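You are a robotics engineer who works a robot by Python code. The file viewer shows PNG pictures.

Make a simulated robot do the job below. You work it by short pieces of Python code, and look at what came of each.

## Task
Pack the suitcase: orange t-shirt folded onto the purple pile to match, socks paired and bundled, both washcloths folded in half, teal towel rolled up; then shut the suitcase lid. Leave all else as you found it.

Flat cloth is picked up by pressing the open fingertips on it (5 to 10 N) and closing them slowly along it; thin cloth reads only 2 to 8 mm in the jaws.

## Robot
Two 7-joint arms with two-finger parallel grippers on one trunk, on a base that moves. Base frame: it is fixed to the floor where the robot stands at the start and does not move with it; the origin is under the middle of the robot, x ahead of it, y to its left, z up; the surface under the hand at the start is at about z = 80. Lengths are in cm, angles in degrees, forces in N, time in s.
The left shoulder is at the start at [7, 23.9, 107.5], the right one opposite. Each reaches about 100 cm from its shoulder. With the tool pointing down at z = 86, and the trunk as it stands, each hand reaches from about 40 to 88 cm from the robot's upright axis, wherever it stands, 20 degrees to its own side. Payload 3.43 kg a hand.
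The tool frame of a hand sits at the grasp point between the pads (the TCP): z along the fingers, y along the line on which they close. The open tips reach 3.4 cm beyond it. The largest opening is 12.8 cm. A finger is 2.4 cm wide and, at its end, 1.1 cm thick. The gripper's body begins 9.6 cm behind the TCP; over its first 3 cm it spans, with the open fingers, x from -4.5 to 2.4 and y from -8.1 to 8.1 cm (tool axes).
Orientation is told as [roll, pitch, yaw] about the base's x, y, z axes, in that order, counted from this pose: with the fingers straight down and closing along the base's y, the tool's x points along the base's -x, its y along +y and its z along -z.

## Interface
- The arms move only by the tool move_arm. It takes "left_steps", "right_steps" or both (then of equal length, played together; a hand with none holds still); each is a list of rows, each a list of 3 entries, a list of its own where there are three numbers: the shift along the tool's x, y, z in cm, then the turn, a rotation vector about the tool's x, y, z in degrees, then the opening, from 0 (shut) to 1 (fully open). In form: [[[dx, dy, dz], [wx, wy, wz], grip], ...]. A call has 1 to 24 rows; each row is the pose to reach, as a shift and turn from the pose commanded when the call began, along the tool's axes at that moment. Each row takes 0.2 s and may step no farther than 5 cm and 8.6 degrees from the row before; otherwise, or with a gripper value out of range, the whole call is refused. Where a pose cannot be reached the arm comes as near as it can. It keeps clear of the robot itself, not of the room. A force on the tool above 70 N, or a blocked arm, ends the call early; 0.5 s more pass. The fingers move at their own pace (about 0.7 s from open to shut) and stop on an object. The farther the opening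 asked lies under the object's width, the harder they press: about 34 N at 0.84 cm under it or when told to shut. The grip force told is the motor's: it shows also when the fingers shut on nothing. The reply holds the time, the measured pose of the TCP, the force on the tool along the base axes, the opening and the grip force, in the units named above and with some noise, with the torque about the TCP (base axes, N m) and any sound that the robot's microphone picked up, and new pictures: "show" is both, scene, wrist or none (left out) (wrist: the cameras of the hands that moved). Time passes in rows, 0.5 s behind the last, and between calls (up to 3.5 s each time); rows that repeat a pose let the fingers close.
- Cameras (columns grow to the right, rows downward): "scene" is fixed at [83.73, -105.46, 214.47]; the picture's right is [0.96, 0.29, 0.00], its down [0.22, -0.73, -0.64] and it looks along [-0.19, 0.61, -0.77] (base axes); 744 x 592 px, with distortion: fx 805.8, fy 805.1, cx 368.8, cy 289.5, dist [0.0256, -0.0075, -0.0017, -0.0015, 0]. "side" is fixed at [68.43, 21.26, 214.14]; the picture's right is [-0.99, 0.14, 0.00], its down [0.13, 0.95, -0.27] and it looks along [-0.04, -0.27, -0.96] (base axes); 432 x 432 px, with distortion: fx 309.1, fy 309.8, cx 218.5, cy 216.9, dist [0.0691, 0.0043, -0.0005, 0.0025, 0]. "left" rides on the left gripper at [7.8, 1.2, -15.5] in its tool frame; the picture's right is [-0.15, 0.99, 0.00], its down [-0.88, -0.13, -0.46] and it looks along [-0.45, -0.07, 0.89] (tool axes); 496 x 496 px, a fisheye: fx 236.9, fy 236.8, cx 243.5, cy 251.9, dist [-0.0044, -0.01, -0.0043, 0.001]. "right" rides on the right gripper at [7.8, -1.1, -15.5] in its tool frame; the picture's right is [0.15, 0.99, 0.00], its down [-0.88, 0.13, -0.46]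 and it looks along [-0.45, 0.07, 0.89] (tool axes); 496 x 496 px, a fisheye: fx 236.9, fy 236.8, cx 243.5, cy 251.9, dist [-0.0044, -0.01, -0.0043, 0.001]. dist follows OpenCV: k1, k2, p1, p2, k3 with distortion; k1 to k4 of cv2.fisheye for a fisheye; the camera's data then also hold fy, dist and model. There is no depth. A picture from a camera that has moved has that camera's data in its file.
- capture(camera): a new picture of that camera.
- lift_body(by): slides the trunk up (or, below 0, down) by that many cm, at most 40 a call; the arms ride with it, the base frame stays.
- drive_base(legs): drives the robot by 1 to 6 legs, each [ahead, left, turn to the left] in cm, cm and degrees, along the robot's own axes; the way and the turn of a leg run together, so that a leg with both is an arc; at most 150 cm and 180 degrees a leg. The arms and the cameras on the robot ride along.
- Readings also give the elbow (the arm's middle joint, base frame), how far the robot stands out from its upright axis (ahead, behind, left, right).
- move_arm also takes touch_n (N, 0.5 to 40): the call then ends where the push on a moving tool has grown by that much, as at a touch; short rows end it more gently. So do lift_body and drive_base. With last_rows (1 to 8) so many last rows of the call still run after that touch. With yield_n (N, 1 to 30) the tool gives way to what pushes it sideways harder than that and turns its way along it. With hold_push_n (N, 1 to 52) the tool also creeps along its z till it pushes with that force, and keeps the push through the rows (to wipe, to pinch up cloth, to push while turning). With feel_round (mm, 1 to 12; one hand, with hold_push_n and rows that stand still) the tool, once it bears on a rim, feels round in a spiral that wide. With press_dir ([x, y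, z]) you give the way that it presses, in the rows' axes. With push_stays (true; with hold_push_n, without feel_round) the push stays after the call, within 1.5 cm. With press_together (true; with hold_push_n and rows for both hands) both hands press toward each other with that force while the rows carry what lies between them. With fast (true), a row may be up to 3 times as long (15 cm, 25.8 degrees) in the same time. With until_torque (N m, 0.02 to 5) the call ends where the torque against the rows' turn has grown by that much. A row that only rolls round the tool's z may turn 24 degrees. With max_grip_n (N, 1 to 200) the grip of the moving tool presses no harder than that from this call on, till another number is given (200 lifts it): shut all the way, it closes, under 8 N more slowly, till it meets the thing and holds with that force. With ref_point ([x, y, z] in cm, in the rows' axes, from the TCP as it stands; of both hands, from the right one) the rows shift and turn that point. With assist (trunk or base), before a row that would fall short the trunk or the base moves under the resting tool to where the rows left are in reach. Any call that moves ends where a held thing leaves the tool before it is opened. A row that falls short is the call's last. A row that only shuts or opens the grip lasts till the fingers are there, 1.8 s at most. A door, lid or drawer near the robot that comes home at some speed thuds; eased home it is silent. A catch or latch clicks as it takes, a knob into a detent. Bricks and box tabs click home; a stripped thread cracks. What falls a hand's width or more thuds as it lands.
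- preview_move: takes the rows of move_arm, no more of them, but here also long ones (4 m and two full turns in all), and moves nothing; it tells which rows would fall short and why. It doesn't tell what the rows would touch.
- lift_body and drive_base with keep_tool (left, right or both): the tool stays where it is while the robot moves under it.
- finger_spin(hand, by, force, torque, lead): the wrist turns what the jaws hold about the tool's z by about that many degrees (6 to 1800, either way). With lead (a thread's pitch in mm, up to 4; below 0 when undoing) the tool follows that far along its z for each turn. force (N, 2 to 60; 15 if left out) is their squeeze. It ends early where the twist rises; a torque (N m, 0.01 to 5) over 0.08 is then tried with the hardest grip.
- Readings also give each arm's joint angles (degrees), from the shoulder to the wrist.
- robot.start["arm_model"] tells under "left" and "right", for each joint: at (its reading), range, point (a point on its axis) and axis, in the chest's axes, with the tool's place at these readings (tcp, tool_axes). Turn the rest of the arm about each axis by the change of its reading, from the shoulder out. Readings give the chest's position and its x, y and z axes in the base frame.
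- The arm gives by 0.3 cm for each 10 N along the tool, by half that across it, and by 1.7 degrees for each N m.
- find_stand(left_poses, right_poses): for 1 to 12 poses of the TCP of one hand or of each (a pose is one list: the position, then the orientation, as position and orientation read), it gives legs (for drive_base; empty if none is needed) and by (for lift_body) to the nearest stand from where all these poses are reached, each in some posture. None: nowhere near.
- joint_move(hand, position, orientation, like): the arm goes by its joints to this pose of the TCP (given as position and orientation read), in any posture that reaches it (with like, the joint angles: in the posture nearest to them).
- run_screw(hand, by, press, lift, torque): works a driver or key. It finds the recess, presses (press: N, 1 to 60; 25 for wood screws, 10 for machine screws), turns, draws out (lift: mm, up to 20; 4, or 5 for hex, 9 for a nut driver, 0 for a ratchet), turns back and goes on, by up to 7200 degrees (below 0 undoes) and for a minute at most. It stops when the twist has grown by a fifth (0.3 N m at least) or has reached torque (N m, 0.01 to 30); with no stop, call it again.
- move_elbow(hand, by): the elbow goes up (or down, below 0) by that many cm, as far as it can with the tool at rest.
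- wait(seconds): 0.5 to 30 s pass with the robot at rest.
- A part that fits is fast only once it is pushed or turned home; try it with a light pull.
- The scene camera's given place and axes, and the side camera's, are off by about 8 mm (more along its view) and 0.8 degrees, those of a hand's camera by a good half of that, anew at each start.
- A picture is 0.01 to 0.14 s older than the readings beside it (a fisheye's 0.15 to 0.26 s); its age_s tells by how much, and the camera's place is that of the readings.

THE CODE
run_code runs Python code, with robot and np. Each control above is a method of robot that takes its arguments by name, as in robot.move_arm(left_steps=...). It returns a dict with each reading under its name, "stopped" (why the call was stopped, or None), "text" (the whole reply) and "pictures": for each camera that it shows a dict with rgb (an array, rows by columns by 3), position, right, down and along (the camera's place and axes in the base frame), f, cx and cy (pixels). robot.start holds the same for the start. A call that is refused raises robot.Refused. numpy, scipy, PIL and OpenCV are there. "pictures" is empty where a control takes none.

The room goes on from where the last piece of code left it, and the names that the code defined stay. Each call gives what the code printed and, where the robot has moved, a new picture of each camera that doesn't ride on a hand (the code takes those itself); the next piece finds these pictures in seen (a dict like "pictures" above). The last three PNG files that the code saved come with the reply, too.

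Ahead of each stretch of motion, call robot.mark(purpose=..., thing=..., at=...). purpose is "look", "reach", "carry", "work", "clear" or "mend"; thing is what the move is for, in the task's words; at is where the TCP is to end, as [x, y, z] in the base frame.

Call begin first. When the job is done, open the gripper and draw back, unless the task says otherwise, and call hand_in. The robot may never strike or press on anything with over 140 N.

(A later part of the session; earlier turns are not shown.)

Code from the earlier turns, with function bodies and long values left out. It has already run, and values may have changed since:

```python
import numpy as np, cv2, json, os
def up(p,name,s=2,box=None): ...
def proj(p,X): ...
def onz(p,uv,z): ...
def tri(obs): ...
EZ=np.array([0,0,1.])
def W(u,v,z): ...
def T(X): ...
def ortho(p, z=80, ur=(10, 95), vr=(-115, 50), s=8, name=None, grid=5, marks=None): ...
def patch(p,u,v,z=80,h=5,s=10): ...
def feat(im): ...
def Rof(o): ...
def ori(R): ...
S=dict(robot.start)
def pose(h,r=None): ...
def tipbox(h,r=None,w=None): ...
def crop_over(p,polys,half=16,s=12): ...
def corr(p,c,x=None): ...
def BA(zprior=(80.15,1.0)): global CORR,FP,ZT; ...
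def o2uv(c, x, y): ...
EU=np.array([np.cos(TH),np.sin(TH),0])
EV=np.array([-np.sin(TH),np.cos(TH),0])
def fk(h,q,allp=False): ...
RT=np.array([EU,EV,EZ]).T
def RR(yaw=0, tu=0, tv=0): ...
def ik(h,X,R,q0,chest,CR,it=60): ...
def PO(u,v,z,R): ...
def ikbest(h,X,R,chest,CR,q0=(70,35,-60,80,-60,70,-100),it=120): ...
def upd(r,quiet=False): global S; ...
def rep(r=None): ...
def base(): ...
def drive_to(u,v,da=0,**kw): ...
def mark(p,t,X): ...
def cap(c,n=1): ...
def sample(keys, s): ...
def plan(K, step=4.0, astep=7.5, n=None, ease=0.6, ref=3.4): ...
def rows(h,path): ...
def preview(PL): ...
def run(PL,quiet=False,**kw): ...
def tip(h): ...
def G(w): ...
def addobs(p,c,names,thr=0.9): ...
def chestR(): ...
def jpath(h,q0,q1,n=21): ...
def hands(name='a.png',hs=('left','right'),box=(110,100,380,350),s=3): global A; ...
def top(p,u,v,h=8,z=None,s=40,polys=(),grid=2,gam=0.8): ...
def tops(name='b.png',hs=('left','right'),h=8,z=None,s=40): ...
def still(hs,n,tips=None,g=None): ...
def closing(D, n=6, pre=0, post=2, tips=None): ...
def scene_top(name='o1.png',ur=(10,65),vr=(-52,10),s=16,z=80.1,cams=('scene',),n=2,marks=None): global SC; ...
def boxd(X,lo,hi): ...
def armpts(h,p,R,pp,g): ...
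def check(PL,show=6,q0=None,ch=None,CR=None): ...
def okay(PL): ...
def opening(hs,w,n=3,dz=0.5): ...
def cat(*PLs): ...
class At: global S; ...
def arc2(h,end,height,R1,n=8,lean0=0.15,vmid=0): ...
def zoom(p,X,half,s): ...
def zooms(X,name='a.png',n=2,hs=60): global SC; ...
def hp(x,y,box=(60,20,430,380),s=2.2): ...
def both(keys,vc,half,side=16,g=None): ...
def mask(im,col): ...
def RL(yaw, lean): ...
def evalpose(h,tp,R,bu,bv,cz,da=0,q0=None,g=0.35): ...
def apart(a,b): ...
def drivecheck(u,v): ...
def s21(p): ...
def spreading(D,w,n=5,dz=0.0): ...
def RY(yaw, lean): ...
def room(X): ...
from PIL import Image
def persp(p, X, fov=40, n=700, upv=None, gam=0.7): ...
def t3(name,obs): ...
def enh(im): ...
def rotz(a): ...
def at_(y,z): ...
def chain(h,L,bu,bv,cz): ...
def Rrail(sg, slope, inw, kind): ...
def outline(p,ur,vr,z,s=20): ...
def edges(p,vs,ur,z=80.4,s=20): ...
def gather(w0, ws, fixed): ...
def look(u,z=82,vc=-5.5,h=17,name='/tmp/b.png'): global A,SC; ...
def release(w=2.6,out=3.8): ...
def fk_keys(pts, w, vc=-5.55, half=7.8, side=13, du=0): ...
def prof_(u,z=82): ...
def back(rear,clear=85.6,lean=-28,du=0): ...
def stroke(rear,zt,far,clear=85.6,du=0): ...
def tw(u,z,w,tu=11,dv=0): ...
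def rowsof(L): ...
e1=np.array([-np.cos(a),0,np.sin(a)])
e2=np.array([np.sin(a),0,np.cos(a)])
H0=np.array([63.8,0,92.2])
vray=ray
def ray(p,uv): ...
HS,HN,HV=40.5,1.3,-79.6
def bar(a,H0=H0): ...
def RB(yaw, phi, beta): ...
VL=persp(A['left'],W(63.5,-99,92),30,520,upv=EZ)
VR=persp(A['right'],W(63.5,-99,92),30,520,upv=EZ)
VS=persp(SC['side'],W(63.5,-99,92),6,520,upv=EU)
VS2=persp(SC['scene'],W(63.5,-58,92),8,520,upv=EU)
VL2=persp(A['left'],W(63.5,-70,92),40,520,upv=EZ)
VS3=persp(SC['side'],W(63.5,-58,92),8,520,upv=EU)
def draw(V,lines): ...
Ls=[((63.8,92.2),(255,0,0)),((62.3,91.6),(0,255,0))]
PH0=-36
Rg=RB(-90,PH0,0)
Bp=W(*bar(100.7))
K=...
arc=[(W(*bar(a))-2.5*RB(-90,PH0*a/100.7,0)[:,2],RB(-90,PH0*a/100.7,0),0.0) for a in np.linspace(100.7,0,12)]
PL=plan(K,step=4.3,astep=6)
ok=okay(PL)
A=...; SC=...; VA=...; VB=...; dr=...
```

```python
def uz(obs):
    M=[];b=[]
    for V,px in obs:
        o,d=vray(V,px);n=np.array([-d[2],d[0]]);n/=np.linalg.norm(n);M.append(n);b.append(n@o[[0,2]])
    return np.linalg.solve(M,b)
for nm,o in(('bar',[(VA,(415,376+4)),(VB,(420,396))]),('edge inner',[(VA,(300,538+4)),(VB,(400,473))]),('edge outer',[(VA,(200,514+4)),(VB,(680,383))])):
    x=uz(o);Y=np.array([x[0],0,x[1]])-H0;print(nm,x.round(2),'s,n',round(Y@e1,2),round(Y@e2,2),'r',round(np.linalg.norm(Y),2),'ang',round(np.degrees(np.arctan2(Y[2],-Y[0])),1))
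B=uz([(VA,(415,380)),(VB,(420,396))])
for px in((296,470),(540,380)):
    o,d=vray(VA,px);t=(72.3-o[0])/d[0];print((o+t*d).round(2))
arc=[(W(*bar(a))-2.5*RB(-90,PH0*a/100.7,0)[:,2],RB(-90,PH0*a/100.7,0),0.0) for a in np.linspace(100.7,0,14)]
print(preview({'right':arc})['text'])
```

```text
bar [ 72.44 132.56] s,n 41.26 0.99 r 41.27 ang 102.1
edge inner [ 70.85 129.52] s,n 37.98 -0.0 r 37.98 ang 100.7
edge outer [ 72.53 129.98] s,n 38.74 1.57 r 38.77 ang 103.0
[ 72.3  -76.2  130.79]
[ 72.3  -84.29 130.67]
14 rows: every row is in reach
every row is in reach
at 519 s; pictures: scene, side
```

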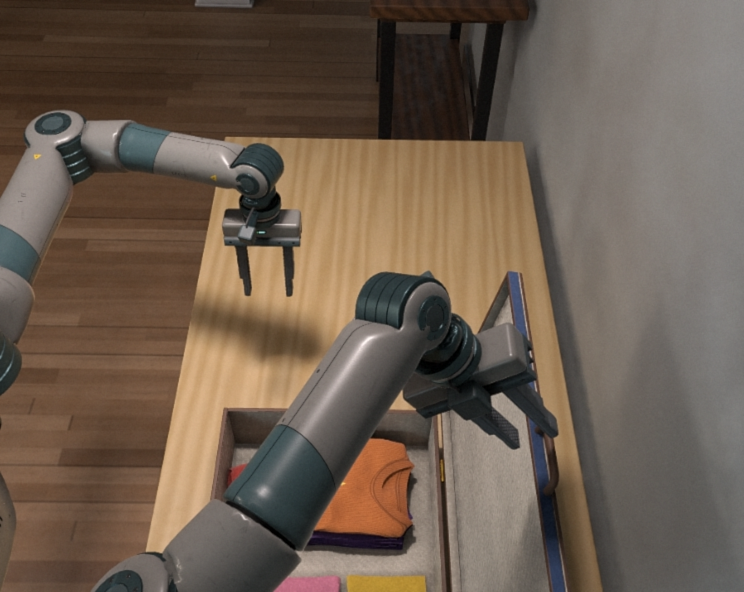

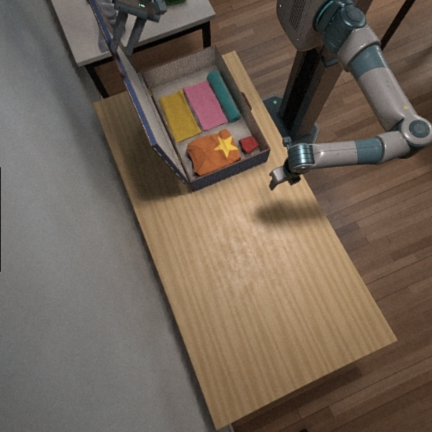

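```python
HS,HN,HV=41.1,1.05,-80.0
Bp=W(*bar(100.7));print(T(Bp))
yv=Rg[:,1]*np.sign(Rg[:,1]@EU)
PL=plan({'right':[(Bp-2.0*Rg[:,2]+0.3*yv,Rg,G(3.1)),(Bp+1.3*Rg[:,2]+0.3*yv,Rg,G(3.1))]},step=1.5)
mark('reach','suitcase lid',PL['right'][-1][0])
r=run(PL,touch_n=5)
if not r['stopped']:
    p=Bp+1.3*Rg[:,2]-3.4*Rg[:,2]
    r=run({'right':[(p+0.15*yv,Rg,G(2.0)),(p,Rg,G(1.0)),(p,Rg,0.0),(p,Rg,0.0)]},max_grip_n=16)
print(r['text'])
A={'right':cap('right',3)};SC={c:cap(c,3) for c in('scene','side')}
VA=persp(A['right'],Bp,50,800,upv=EZ);VB=persp(SC['scene'],Bp,14,800,upv=EU)
Image.fromarray(np.hstack([dr(VA),dr(VB)])).save('/tmp/a.png')
```

```text
[ 72.46264133 -80.         132.39043599]
t 522.0 stopped: None {}
  l tcp [ 32.86 -30.72 105.54] tip [ 32.87 -31.07 102.16] zax [ 0.   -0.1  -0.99] yax [-1. -0.  0.] F [ 0.1  0.6 -0.1] w 6.37 gf 0.1 q [105, 92, -101, 109, -84, 91, -72]
  r tcp [ 71.3  -79.97 134.45] tip [ 73.3  -79.97 131.7 ] zax [ 0.59 -0.   -0.81] yax [0.81 0.   0.59] F [-1.6 -0.7  3.1] w 3.17 gf 0.1 q [118, -6, -99, 48, -91, 78, -36]
t 524.3 stopped: None {}
  l tcp [ 32.9  -30.71 105.53] tip [ 32.89 -31.06 102.15] zax [-0.   -0.1  -0.99] yax [-1. -0.  0.] F [0.2 0.9 0.1] w 6.37 gf 0.1 q [105, 92, -101, 109, -84, 91, -72]
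  r tcp [ 71.38 -80.01 133.82] tip [ 73.36 -80.   131.06] zax [ 0.58  0.   -0.81] yax [ 0.81 -0.01  0.58] F [-2.1 -0.4 -0.2] w 0.98 gf 16.6 q [117, -5, -100, 49, -91, 78, -35]
clock: 524.3
left_position: [40.25, -20.14, 105.53]
left_orientation: [0.1, 5.9, 106.6]
left_force: [-0.1, 0.9, 0.1]
left_mean force: [0.18, 0.96, -0.21]
left_torque: [-0.17, 0.0, -0.02]
left_grip_width: 6.37
left_finger_force: 0.1
left_joint angles: [104.6, 91.6, -101.3, 109.1, -83.8, 91.3, -72.1]
left_elbow: [5.6, -20.8, 127.4]
right_position: [91.11, -56.52, 133.82]
right_orientation: [35.7, 0.4, -73.9]
right_force: [-1.9, -1.0, -0.2]
right_mean force: [-1.1, -1.01, -0.13]
right_torque: [0.14, 0.14, -0.15]
right_grip_width: 0.98
right_finger_force: 16.6
right_joint angles: [117.2, -5.0, -99.5, 48.9, -90.8, 77.5, -34.8]
right_elbow: [63.7, -91.1, 146.4]
right joints allow a turn about the tool's z of: [210.0, -130.0]
trunk travel left (down, up): [-75.5, 18.5]
robot x, y, heading: [15.9, -87.53, 16.3]
stands out: [84.0, 30.0, 74.0, 30.0]
chest position: [16.08, -87.07, 127.49]
chest axes: [[0.9592, 0.2827, -0.0033], [-0.2828, 0.9592, -0.0027], [0.0025, 0.0035, 1.0]]
stops so far: 1
at 524 s; pictures: scene, side, a.png
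```

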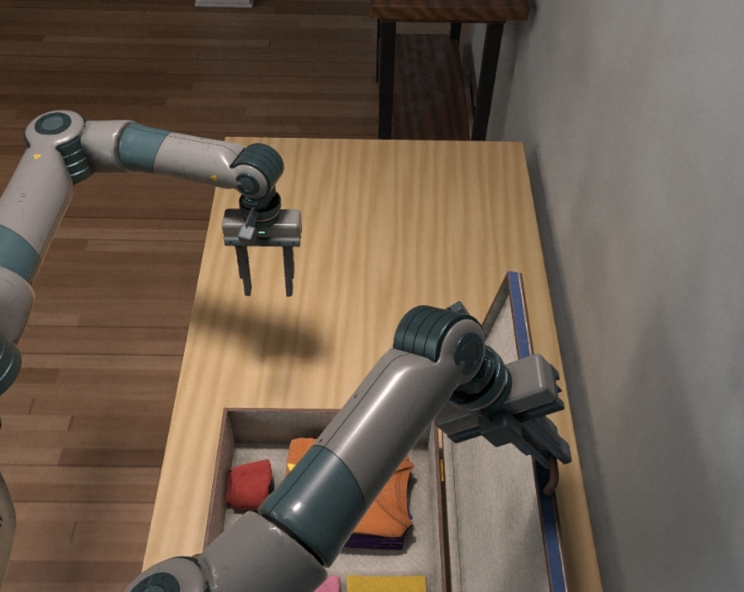

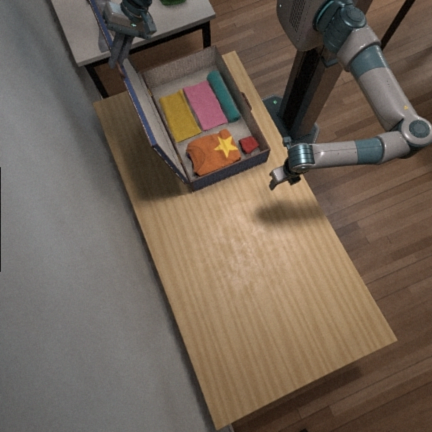

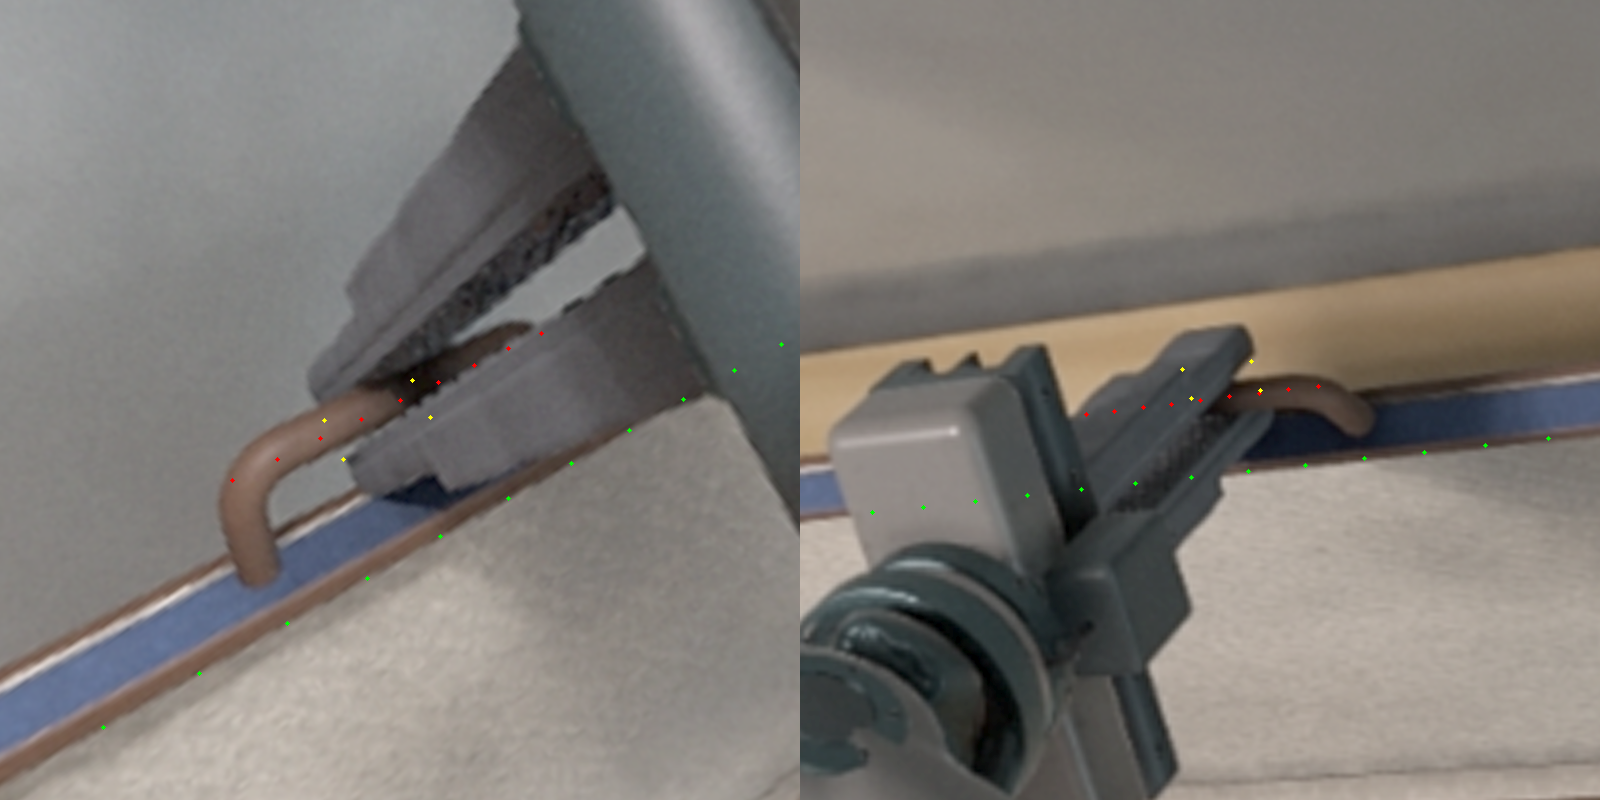

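```python
p,R=pose('right');b0=T(p+1.9*R[:,2]);Y=b0-H0;Y[1]=0;HS,HN,HV=Y@e1,Y@e2,b0[1];print(HS,HN,HV)
def arcrows(a0,a1,n,ein=True,eout=True,dr=0):
    w=np.ones(n)
    if ein: w[:3]=[0.3,0.55,0.8]
    if eout: w[-2:]=[0.7,0.4]
    out=[]
    for a in a0+(a1-a0)*np.cumsum(w)/w.sum():
        R=RB(-90,PH0*max(a,0)/100.7,0);ar=np.radians(a)
        out.append((W(*(bar(a)+dr*np.array([-np.cos(ar),0,np.sin(ar)])))-1.9*R[:,2],R,0.0))
    return {'right':out}
def lidforce(a):
    F=RT.T@np.array(S['right_force']);ar=np.radians(a)
    print('radial %.1f  opening-dir %.1f  along %.1f'%(F@[-np.cos(ar),0,np.sin(ar)],F@[np.sin(ar),0,np.cos(ar)],F[1]))
PL=arcrows(100.7,55,16)
print('every row' in preview(PL)['text'])
mark('work','suitcase lid',W(*bar(0))+1.9*EZ)
run(PL);lidforce(55)
A={'right':cap('right',2)};Bn=W(*bar(55))
Image.fromarray(persp(A['right'],Bn,50,800,upv=EU)['rgb']).save('/tmp/a.png')
```

```text
40.992605180395834 1.0921700370053096 -80.00287438501336
16 rows: every row is in reach
True
t 528.0 stopped: None {}
  l tcp [ 32.91 -30.65 105.47] tip [ 32.9  -31.01 102.09] zax [-0.   -0.1  -0.99] yax [-1. -0.  0.] F [ 0.4  0.8 -0.1] w 6.37 gf 0.0 q [105, 92, -101, 109, -84, 92, -72]
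  r tcp [ 40.51 -79.99 128.14] tip [ 41.7  -79.99 124.96] zax [ 0.35 -0.   -0.94] yax [0.94 0.   0.35] F [ 0.7  7.5 -0.7] w 0.99 gf 16.6 q [126, 7, -93, 105, -75, 85, 7]
radial -1.0  opening-dir 0.1  along 7.5
at 528 s; pictures: scene, side, a.png
```

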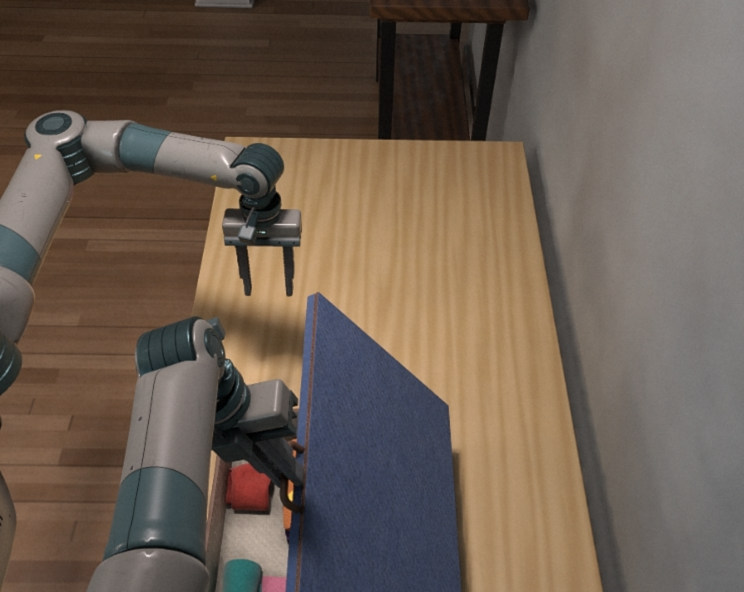

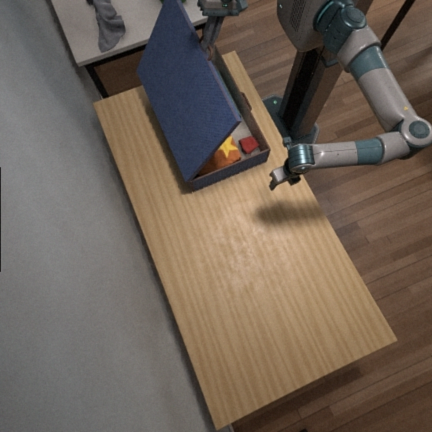

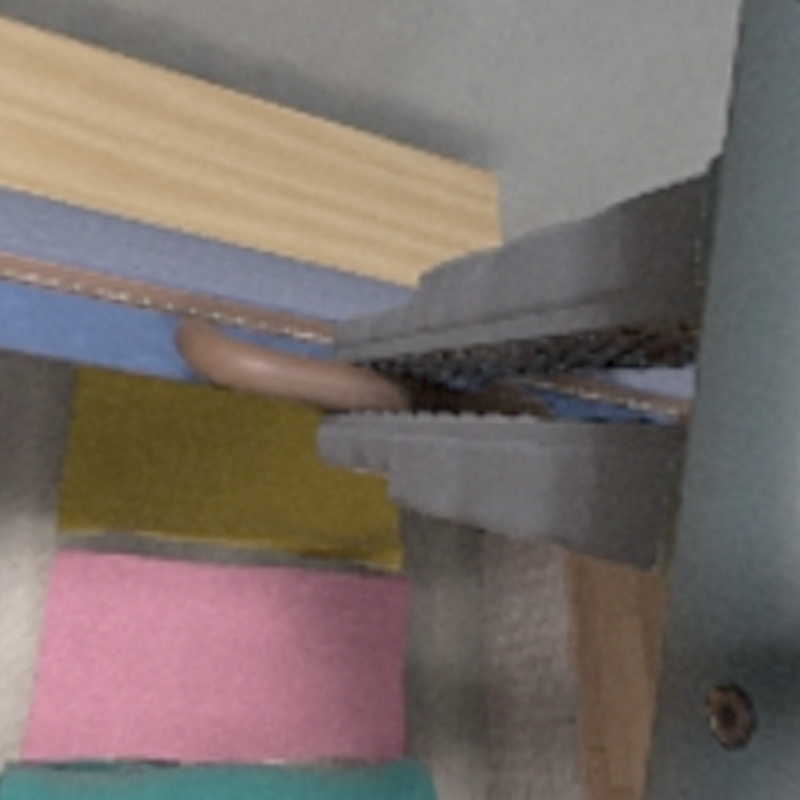

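```python
PL=arcrows(55,4.5,18)
PL={'right':[(p+EV*(0.12+0.2*i/17),R,g) for i,(p,R,g) in enumerate(PL['right'])]}
print('every row' in preview(PL)['text'])
run(PL);lidforce(4.5)
A={'right':cap('right',2)};Bn=W(*bar(4.5))
Image.fromarray(persp(A['right'],Bn,70,800,upv=EU)['rgb']).save('/tmp/a.png')
```

```text
18 rows: every row is in reach
True
t 532.2 stopped: None {}
  l tcp [ 32.97 -30.7  105.48] tip [ 32.97 -31.06 102.1 ] zax [-0.   -0.1  -0.99] yax [-1. -0.  0.] F [ 0.3  0.6 -0.1] w 6.37 gf 0.1 q [105, 92, -101, 109, -84, 91, -72]
  r tcp [ 22.99 -80.02  98.51] tip [ 23.1  -80.04  95.11] zax [ 0.03 -0.01 -1.  ] yax [1.   0.01 0.03] F [ 6.8  4.3 -2.5] w 0.98 gf 17.1 q [104, -5, -110, 127, -93, 66, 40]
radial -7.0  opening-dir -2.0  along 4.3
at 532 s; pictures: scene, side, a.png
```

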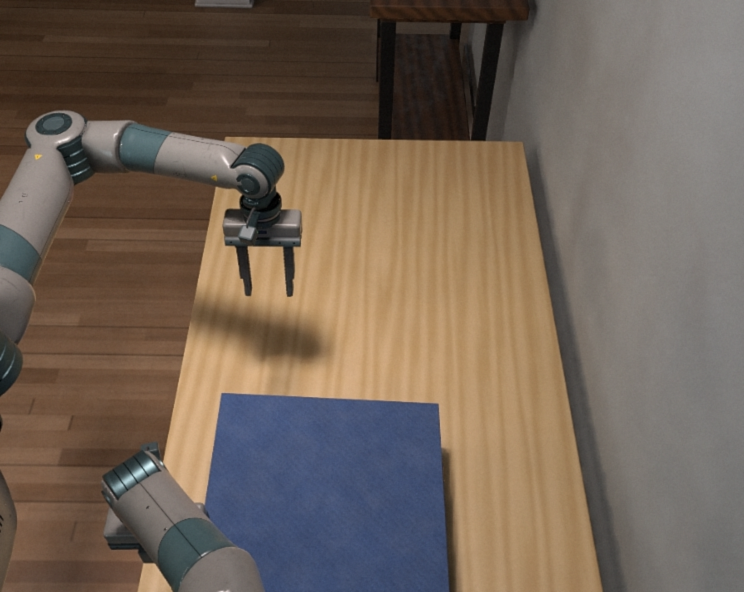

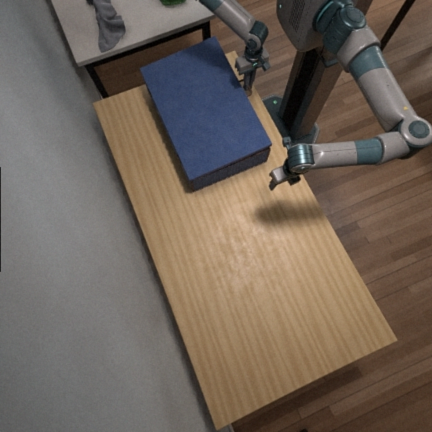

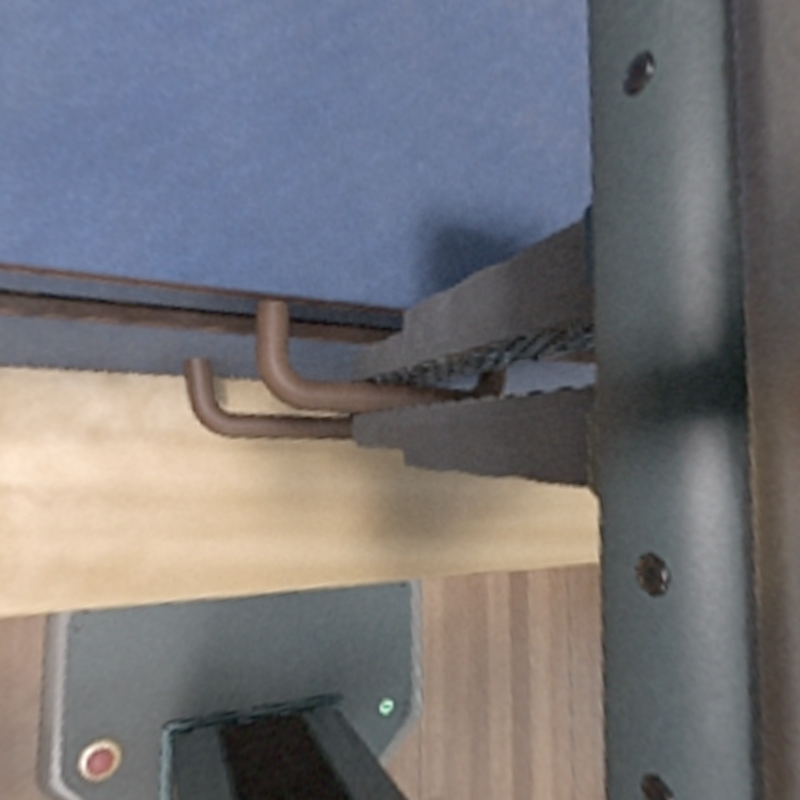

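```python
p,R=pose('right')
PL={'right':[(p-EZ*d+EU*0.05+EV*0.12,R,0.0) for d in (0.5,1.0,1.5,2.0,2.4,2.8,3.1,3.4,3.7,4.0,4.3,4.6,4.9)]}
r=run(PL,touch_n=11);lidforce(0)
print(r['text'])
A={'right':cap('right',2)};Bn=W(*bar(0));SC={c:cap(c,3) for c in('scene','side')}
Image.fromarray(np.hstack([persp(A['right'],Bn,70,800,upv=EU)['rgb'],persp(SC['side'],W(42,-50,90),20,800,upv=EZ)['rgb']])).save('/tmp/a.png')
```

```text
t 534.4 stopped: stopped in row 9 (right hand): the force on the tool changed by as much as was asked; the commanded pose now lies on the row's line, as far along as the tool got {}
  l tcp [ 32.93 -30.72 105.5 ] tip [ 32.92 -31.08 102.12] zax [-0.   -0.1  -0.99] yax [-1. -0.  0.] F [ 0.2  0.8 -0.4] w 6.37 gf 0.1 q [105, 92, -101, 109, -84, 91, -72]
  r tcp [ 22.84 -80.01  95.83] tip [ 22.92 -80.04  92.43] zax [ 0.02 -0.01 -1.  ] yax [1.   0.01 0.02] F [ 0.2 -2.4  0.1] w 0.98 gf 16.7 q [102, -6, -113, 126, -96, 65, 40]
radial -0.2  opening-dir 0.1  along -2.4
clock: 534.4
left_position: [40.28, -20.14, 105.5]
left_orientation: [0.1, 6.0, 106.6]
left_force: [0.0, 0.8, -0.4]
left_torque: [-0.15, 0.0, -0.01]
left_grip_width: 6.37
left_finger_force: 0.1
left_joint angles: [104.6, 91.5, -101.3, 109.0, -83.8, 91.4, -72.1]
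left_elbow: [5.7, -20.8, 127.3]
right_position: [44.56, -70.27, 95.83]
right_orientation: [1.4, -0.5, -72.9]
right_force: [0.9, -2.2, 0.1]
right_torque: [-0.13, -0.1, 0.29]
right_grip_width: 0.98
right_finger_force: 16.7
right_joint angles: [101.5, -5.8, -112.9, 126.1, -95.8, 65.2, 40.4]
right_elbow: [67.2, -89.7, 134.6]
right joints allow a turn about the tool's z of: [130.0, -210.0]
trunk travel left (down, up): [-75.5, 18.5]
robot x, y, heading: [15.9, -87.53, 16.3]
stands out: [57.0, 30.0, 74.0, 30.0]
chest position: [16.05, -87.11, 127.39]
chest axes: [[0.9592, 0.2827, -0.003], [-0.2827, 0.9592, -0.0025], [0.0022, 0.0032, 1.0]]
stops so far: 1
stopped in row 9 (right hand): the force on the tool changed by as much as was asked; the commanded pose now lies on the row's line, as far along as the tool got
at 534 s; pictures: scene, side, a.png
```

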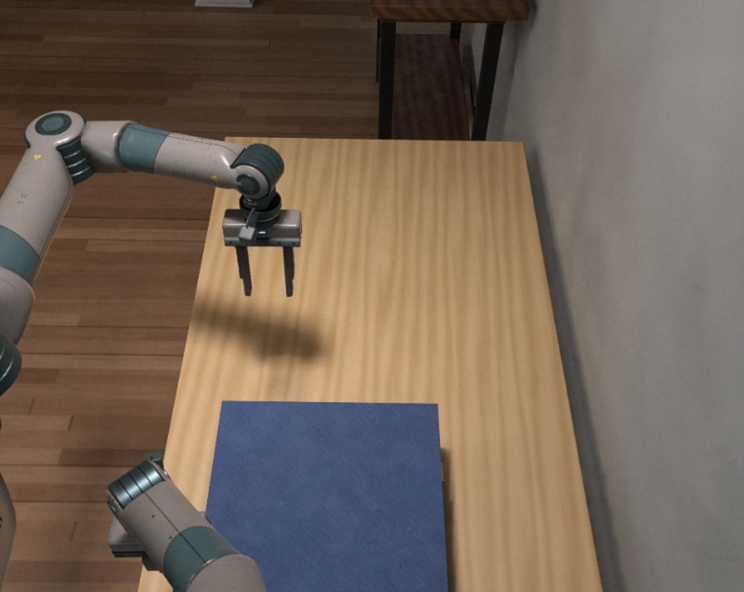

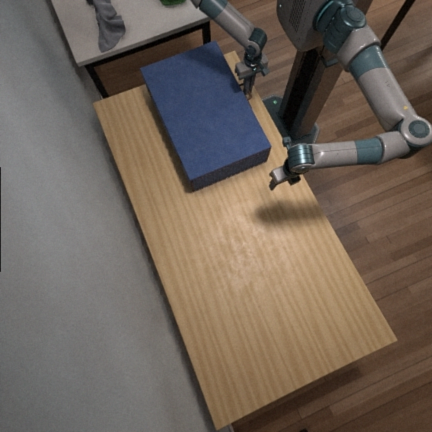

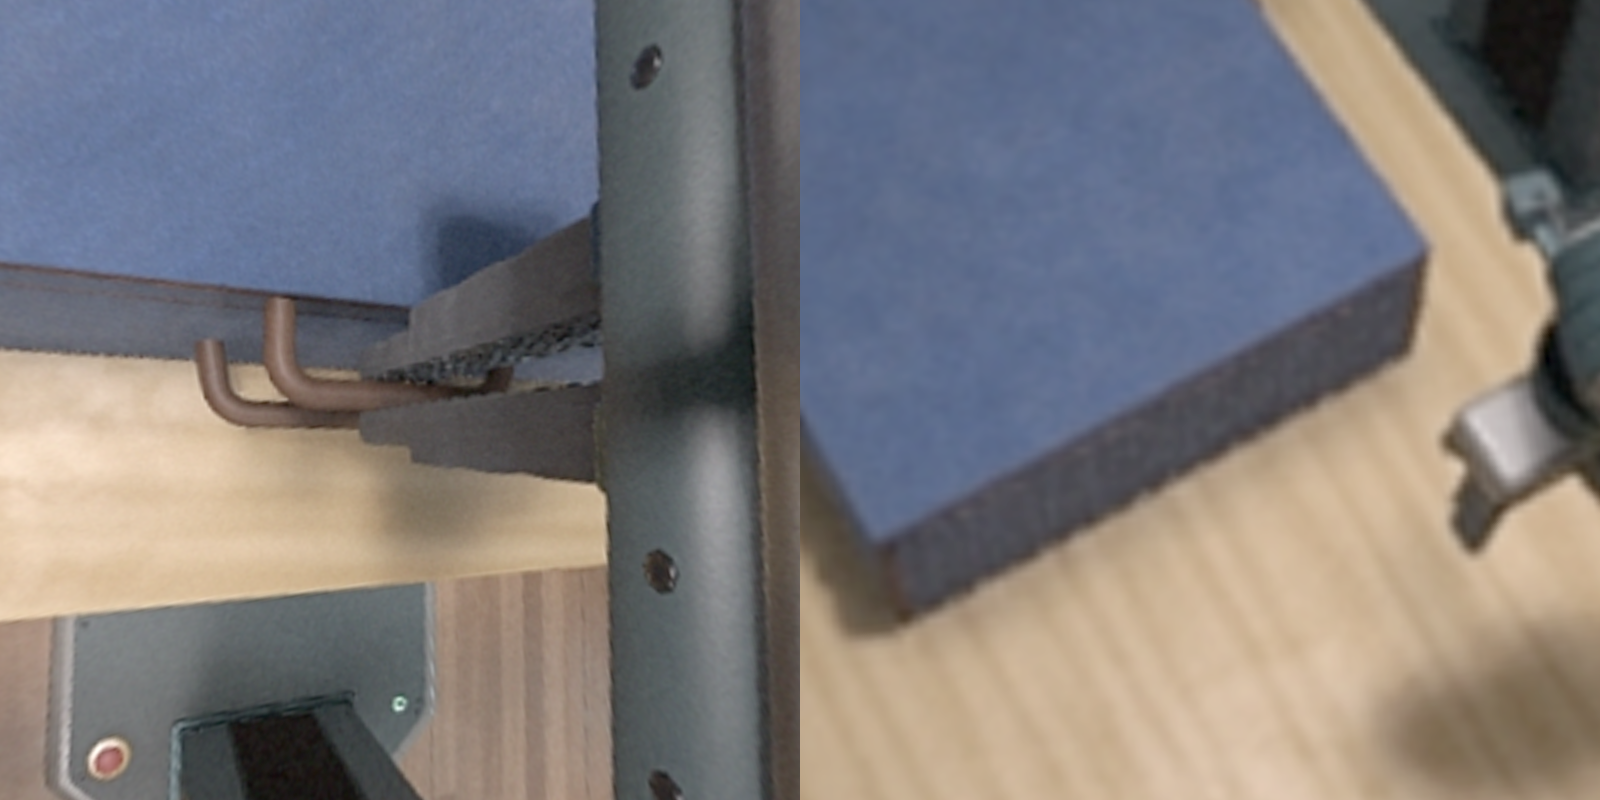

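```python
p,R=pose('right')
PL={'right':[(p-EZ*d,R,0.0) for d in (0.25,0.5,0.5,0.5)]}
r=run(PL);lidforce(0)
print([l for l in r['text'].split('\n') if 'right_' in l or 'sound' in l or 'heard' in l])
A={'right':cap('right',3)}
V=persp(A['right'],W(25.6,-70,92),30,800,upv=EU,gam=0.6);Image.fromarray(V['rgb']).save('/tmp/a.png')
```

```text
t 535.4 stopped: None {}
  l tcp [ 32.91 -30.76 105.52] tip [ 32.9  -31.11 102.14] zax [-0.   -0.1  -0.99] yax [-1. -0.  0.] F [ 0.4  0.6 -0.4] w 6.37 gf 0.0 q [105, 92, -101, 109, -84, 91, -72]
  r tcp [ 22.84 -80.01  95.83] tip [ 22.92 -80.04  92.43] zax [ 0.02 -0.01 -1.  ] yax [1.   0.01 0.02] F [ 3.4 -4.8 11.5] w 0.98 gf 16.6 q [101, -6, -113, 126, -96, 65, 40]
radial -3.4  opening-dir 11.5  along -4.8
['right_position: [44.56, -70.27, 95.83]', 'right_orientation: [1.4, -0.5, -72.9]', 'right_force: [4.6, -3.6, 11.5]', 'right_mean force: [4.64, -3.41, 11.16]', 'right_torque: [0.05, 0.12, 0.29]', 'right_grip_width: 0.98', 'right_finger_force: 16.6', 'right_joint angles: [101.4, -5.9, -112.9, 126.0, -95.9, 65.3, 40.4]', 'right_elbow: [67.21, -89.6, 134.6]']
at 535 s; pictures: scene, side, a.png
```

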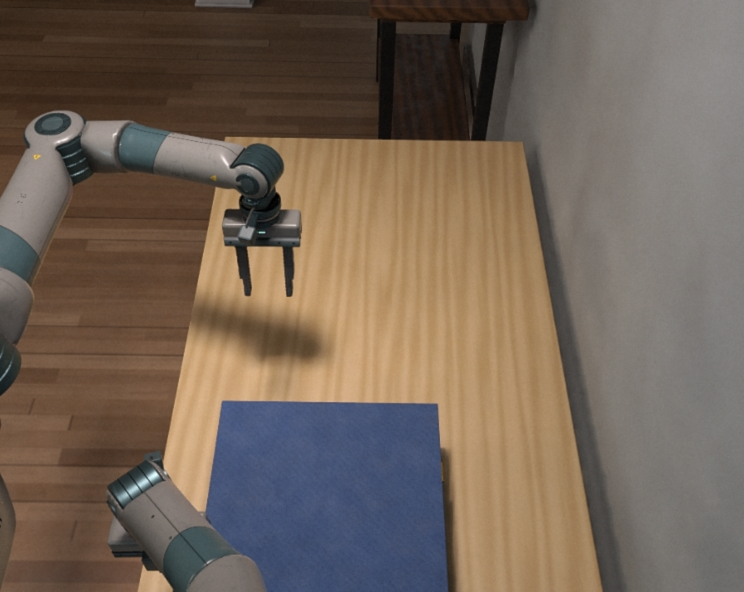

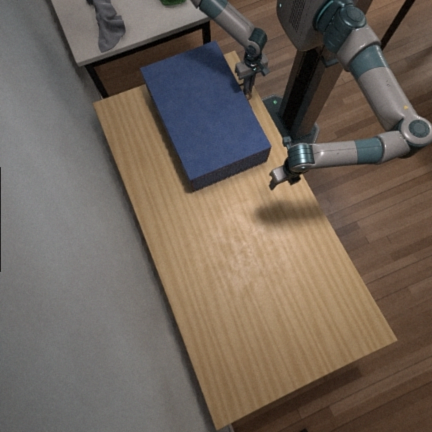

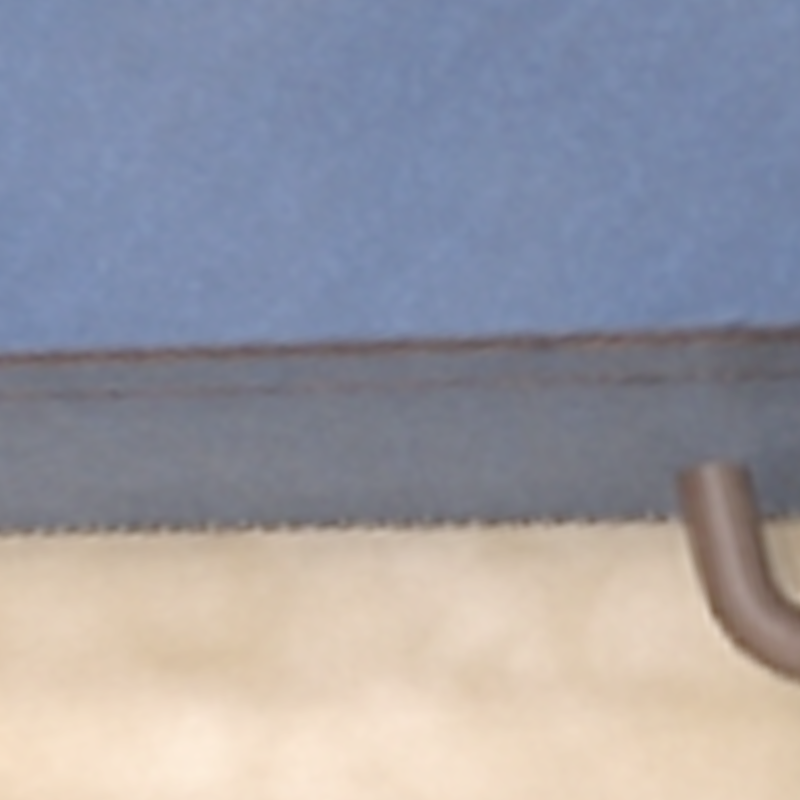

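```python
p,R=pose('right')
q=p+0.45*EZ
P1={'right':[(q,R,0.0),(q-0.1*EU,R,G(2.3)),(q-0.1*EU,R,G(2.3)),(q-0.1*EU,R,G(2.3))]}
with At(P1):
    P2=plan({'right':[(q+3.4*R[:,2]+4*EZ-0.2*EU,R,G(2.4)),(W(24.5,-85,104),RR(-90,2,-2),G(6)),(W(29,-96,111),RR(-90,3,-4),G(9))]},step=3.2)
PL=cat(P1,P2)
ok='every row' in preview(PL)['text'];print(ok)
if ok:
    mark('clear','suitcase lid',PL['right'][-1][0])
    r=run(PL,max_grip_n=200)
    print([l for l in r['text'].split('\n') if 'sound' in l or 'heard' in l])
    A={c:cap(c,3) for c in('left','right')};SC={c:cap(c,3) for c in('scene','side')}
    Image.fromarray(np.hstack([persp(A['left'],W(40,-52,88),70,800,upv=EZ,gam=0.55)['rgb'],persp(A['right'],W(35,-85,92),100,800,upv=EU)['rgb']])).save('/tmp/a.png')
    Image.fromarray(np.hstack([persp(SC['side'],W(42,-50,90),20,800,upv=EZ,gam=0.55)['rgb'],cv2.resize(SC['side']['rgb'],(800,800),interpolation=cv2.INTER_CUBIC)])).save('/tmp/b.png')
    Image.fromarray(np.hstack([cv2.resize(robot.start['pictures']['side']['rgb'],(800,800),interpolation=cv2.INTER_CUBIC),cv2.resize(robot.start['pictures']['scene']['rgb'],(1005,800),interpolation=cv2.INTER_CUBIC)])).save('/tmp/c.png')
```

```text
15 rows: every row is in reach
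True
t 539.3 stopped: None {}
  l tcp [ 32.92 -30.7  105.5 ] tip [ 32.92 -31.06 102.12] zax [-0.   -0.1  -0.99] yax [-1. -0.  0.] F [ 0.3  0.7 -0.5] w 6.37 gf 0.1 q [105, 92, -101, 109, -84, 91, -72]
  r tcp [ 29.05 -96.23 113.79] tip [ 28.86 -95.98 110.4 ] zax [-0.06  0.08 -1.  ] yax [ 1.   -0.01 -0.06] F [-0.1  0.4 -0.4] w 9.04 gf 0.0 q [115, 31, -99, 134, -69, 74, 10]
  !! short right 0.61
[]
at 539 s; pictures: scene, side, a.png, b.png, c.png
```

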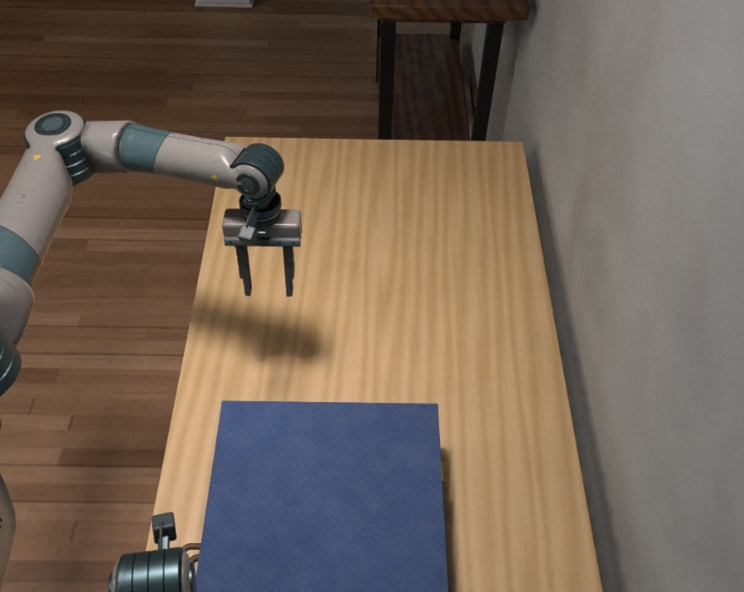

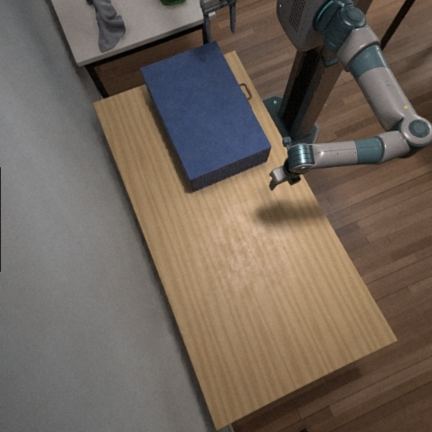

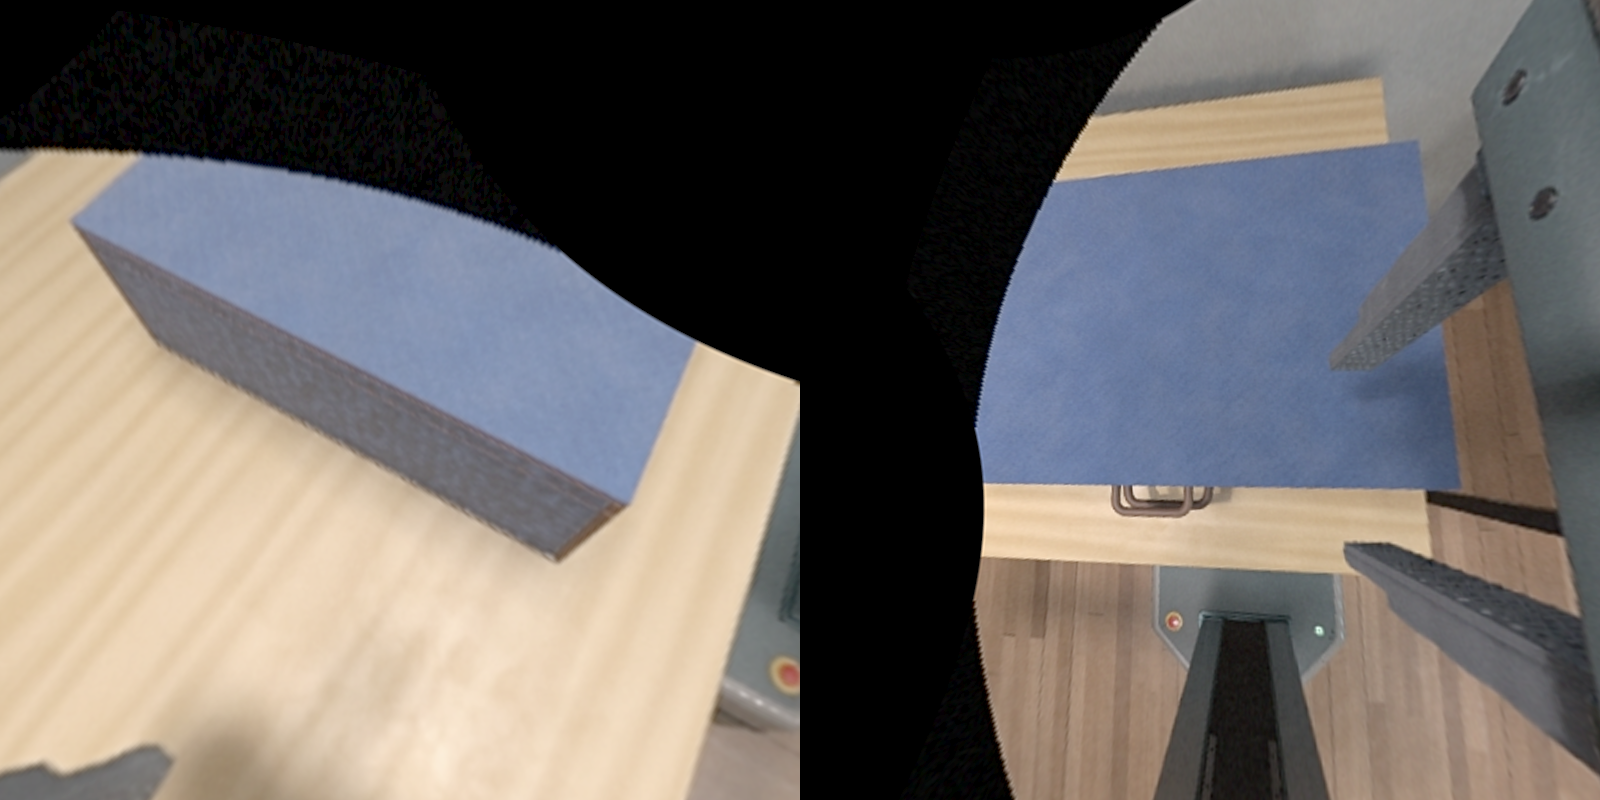

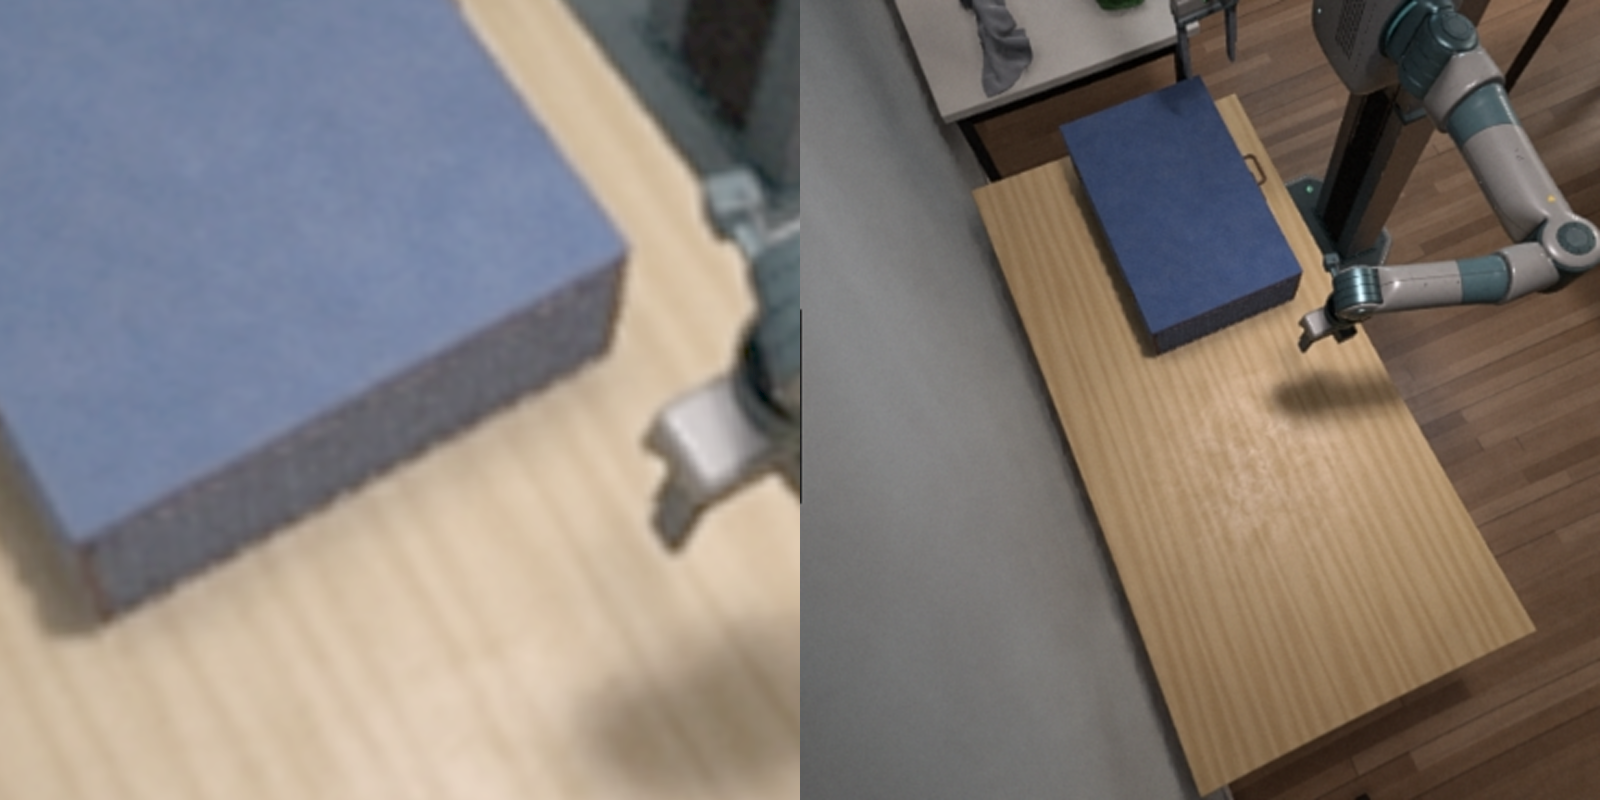

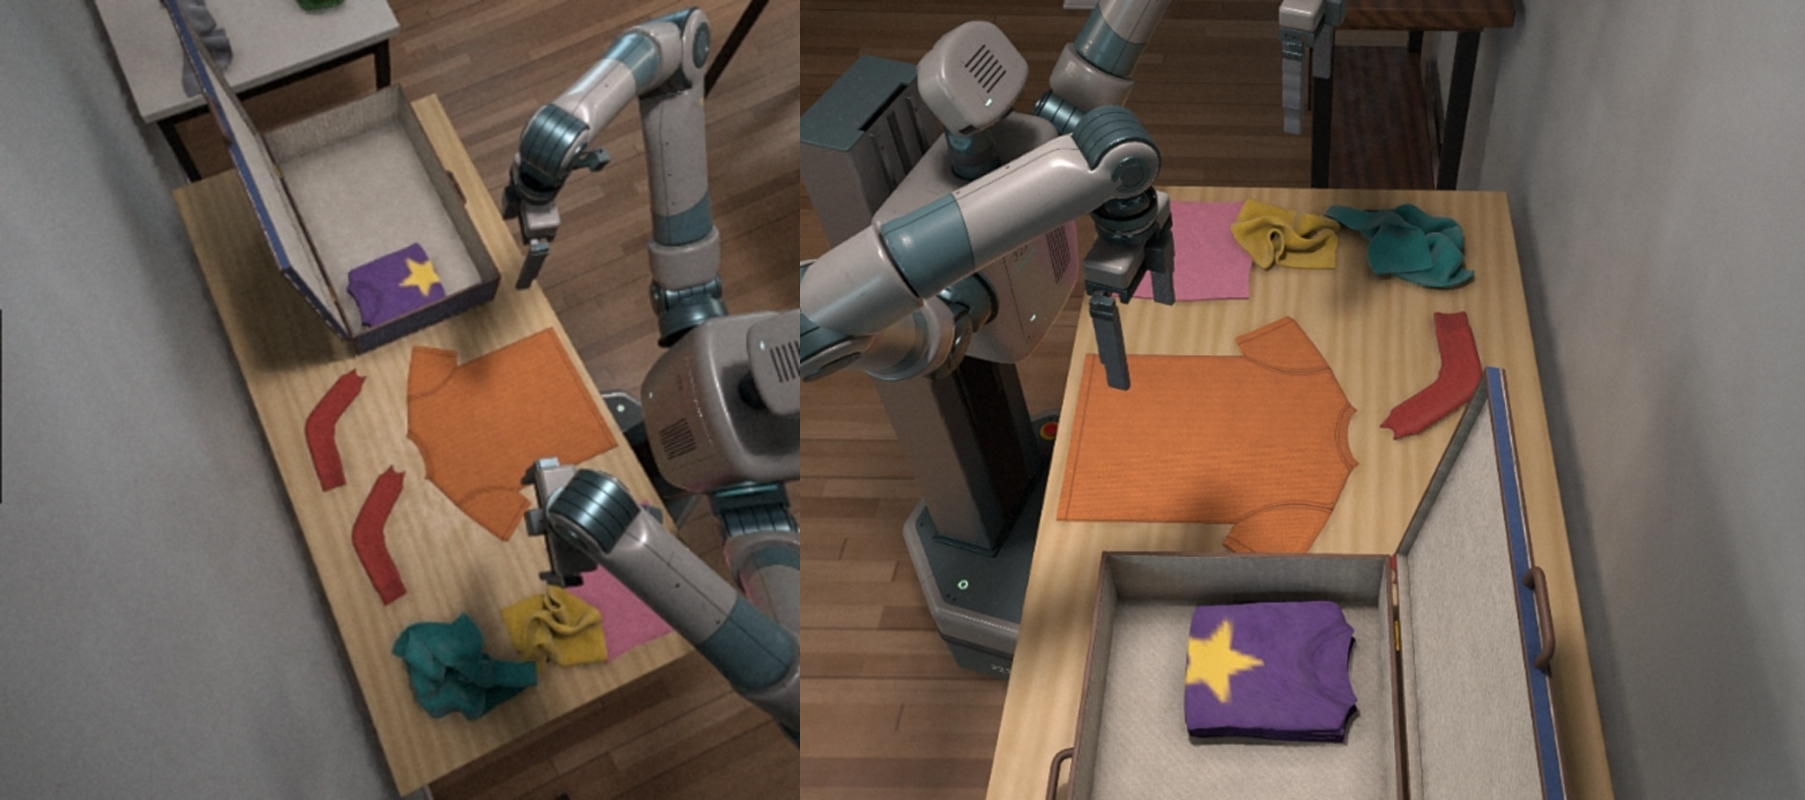

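Request:
hand_in()

```text
Handed in.
```

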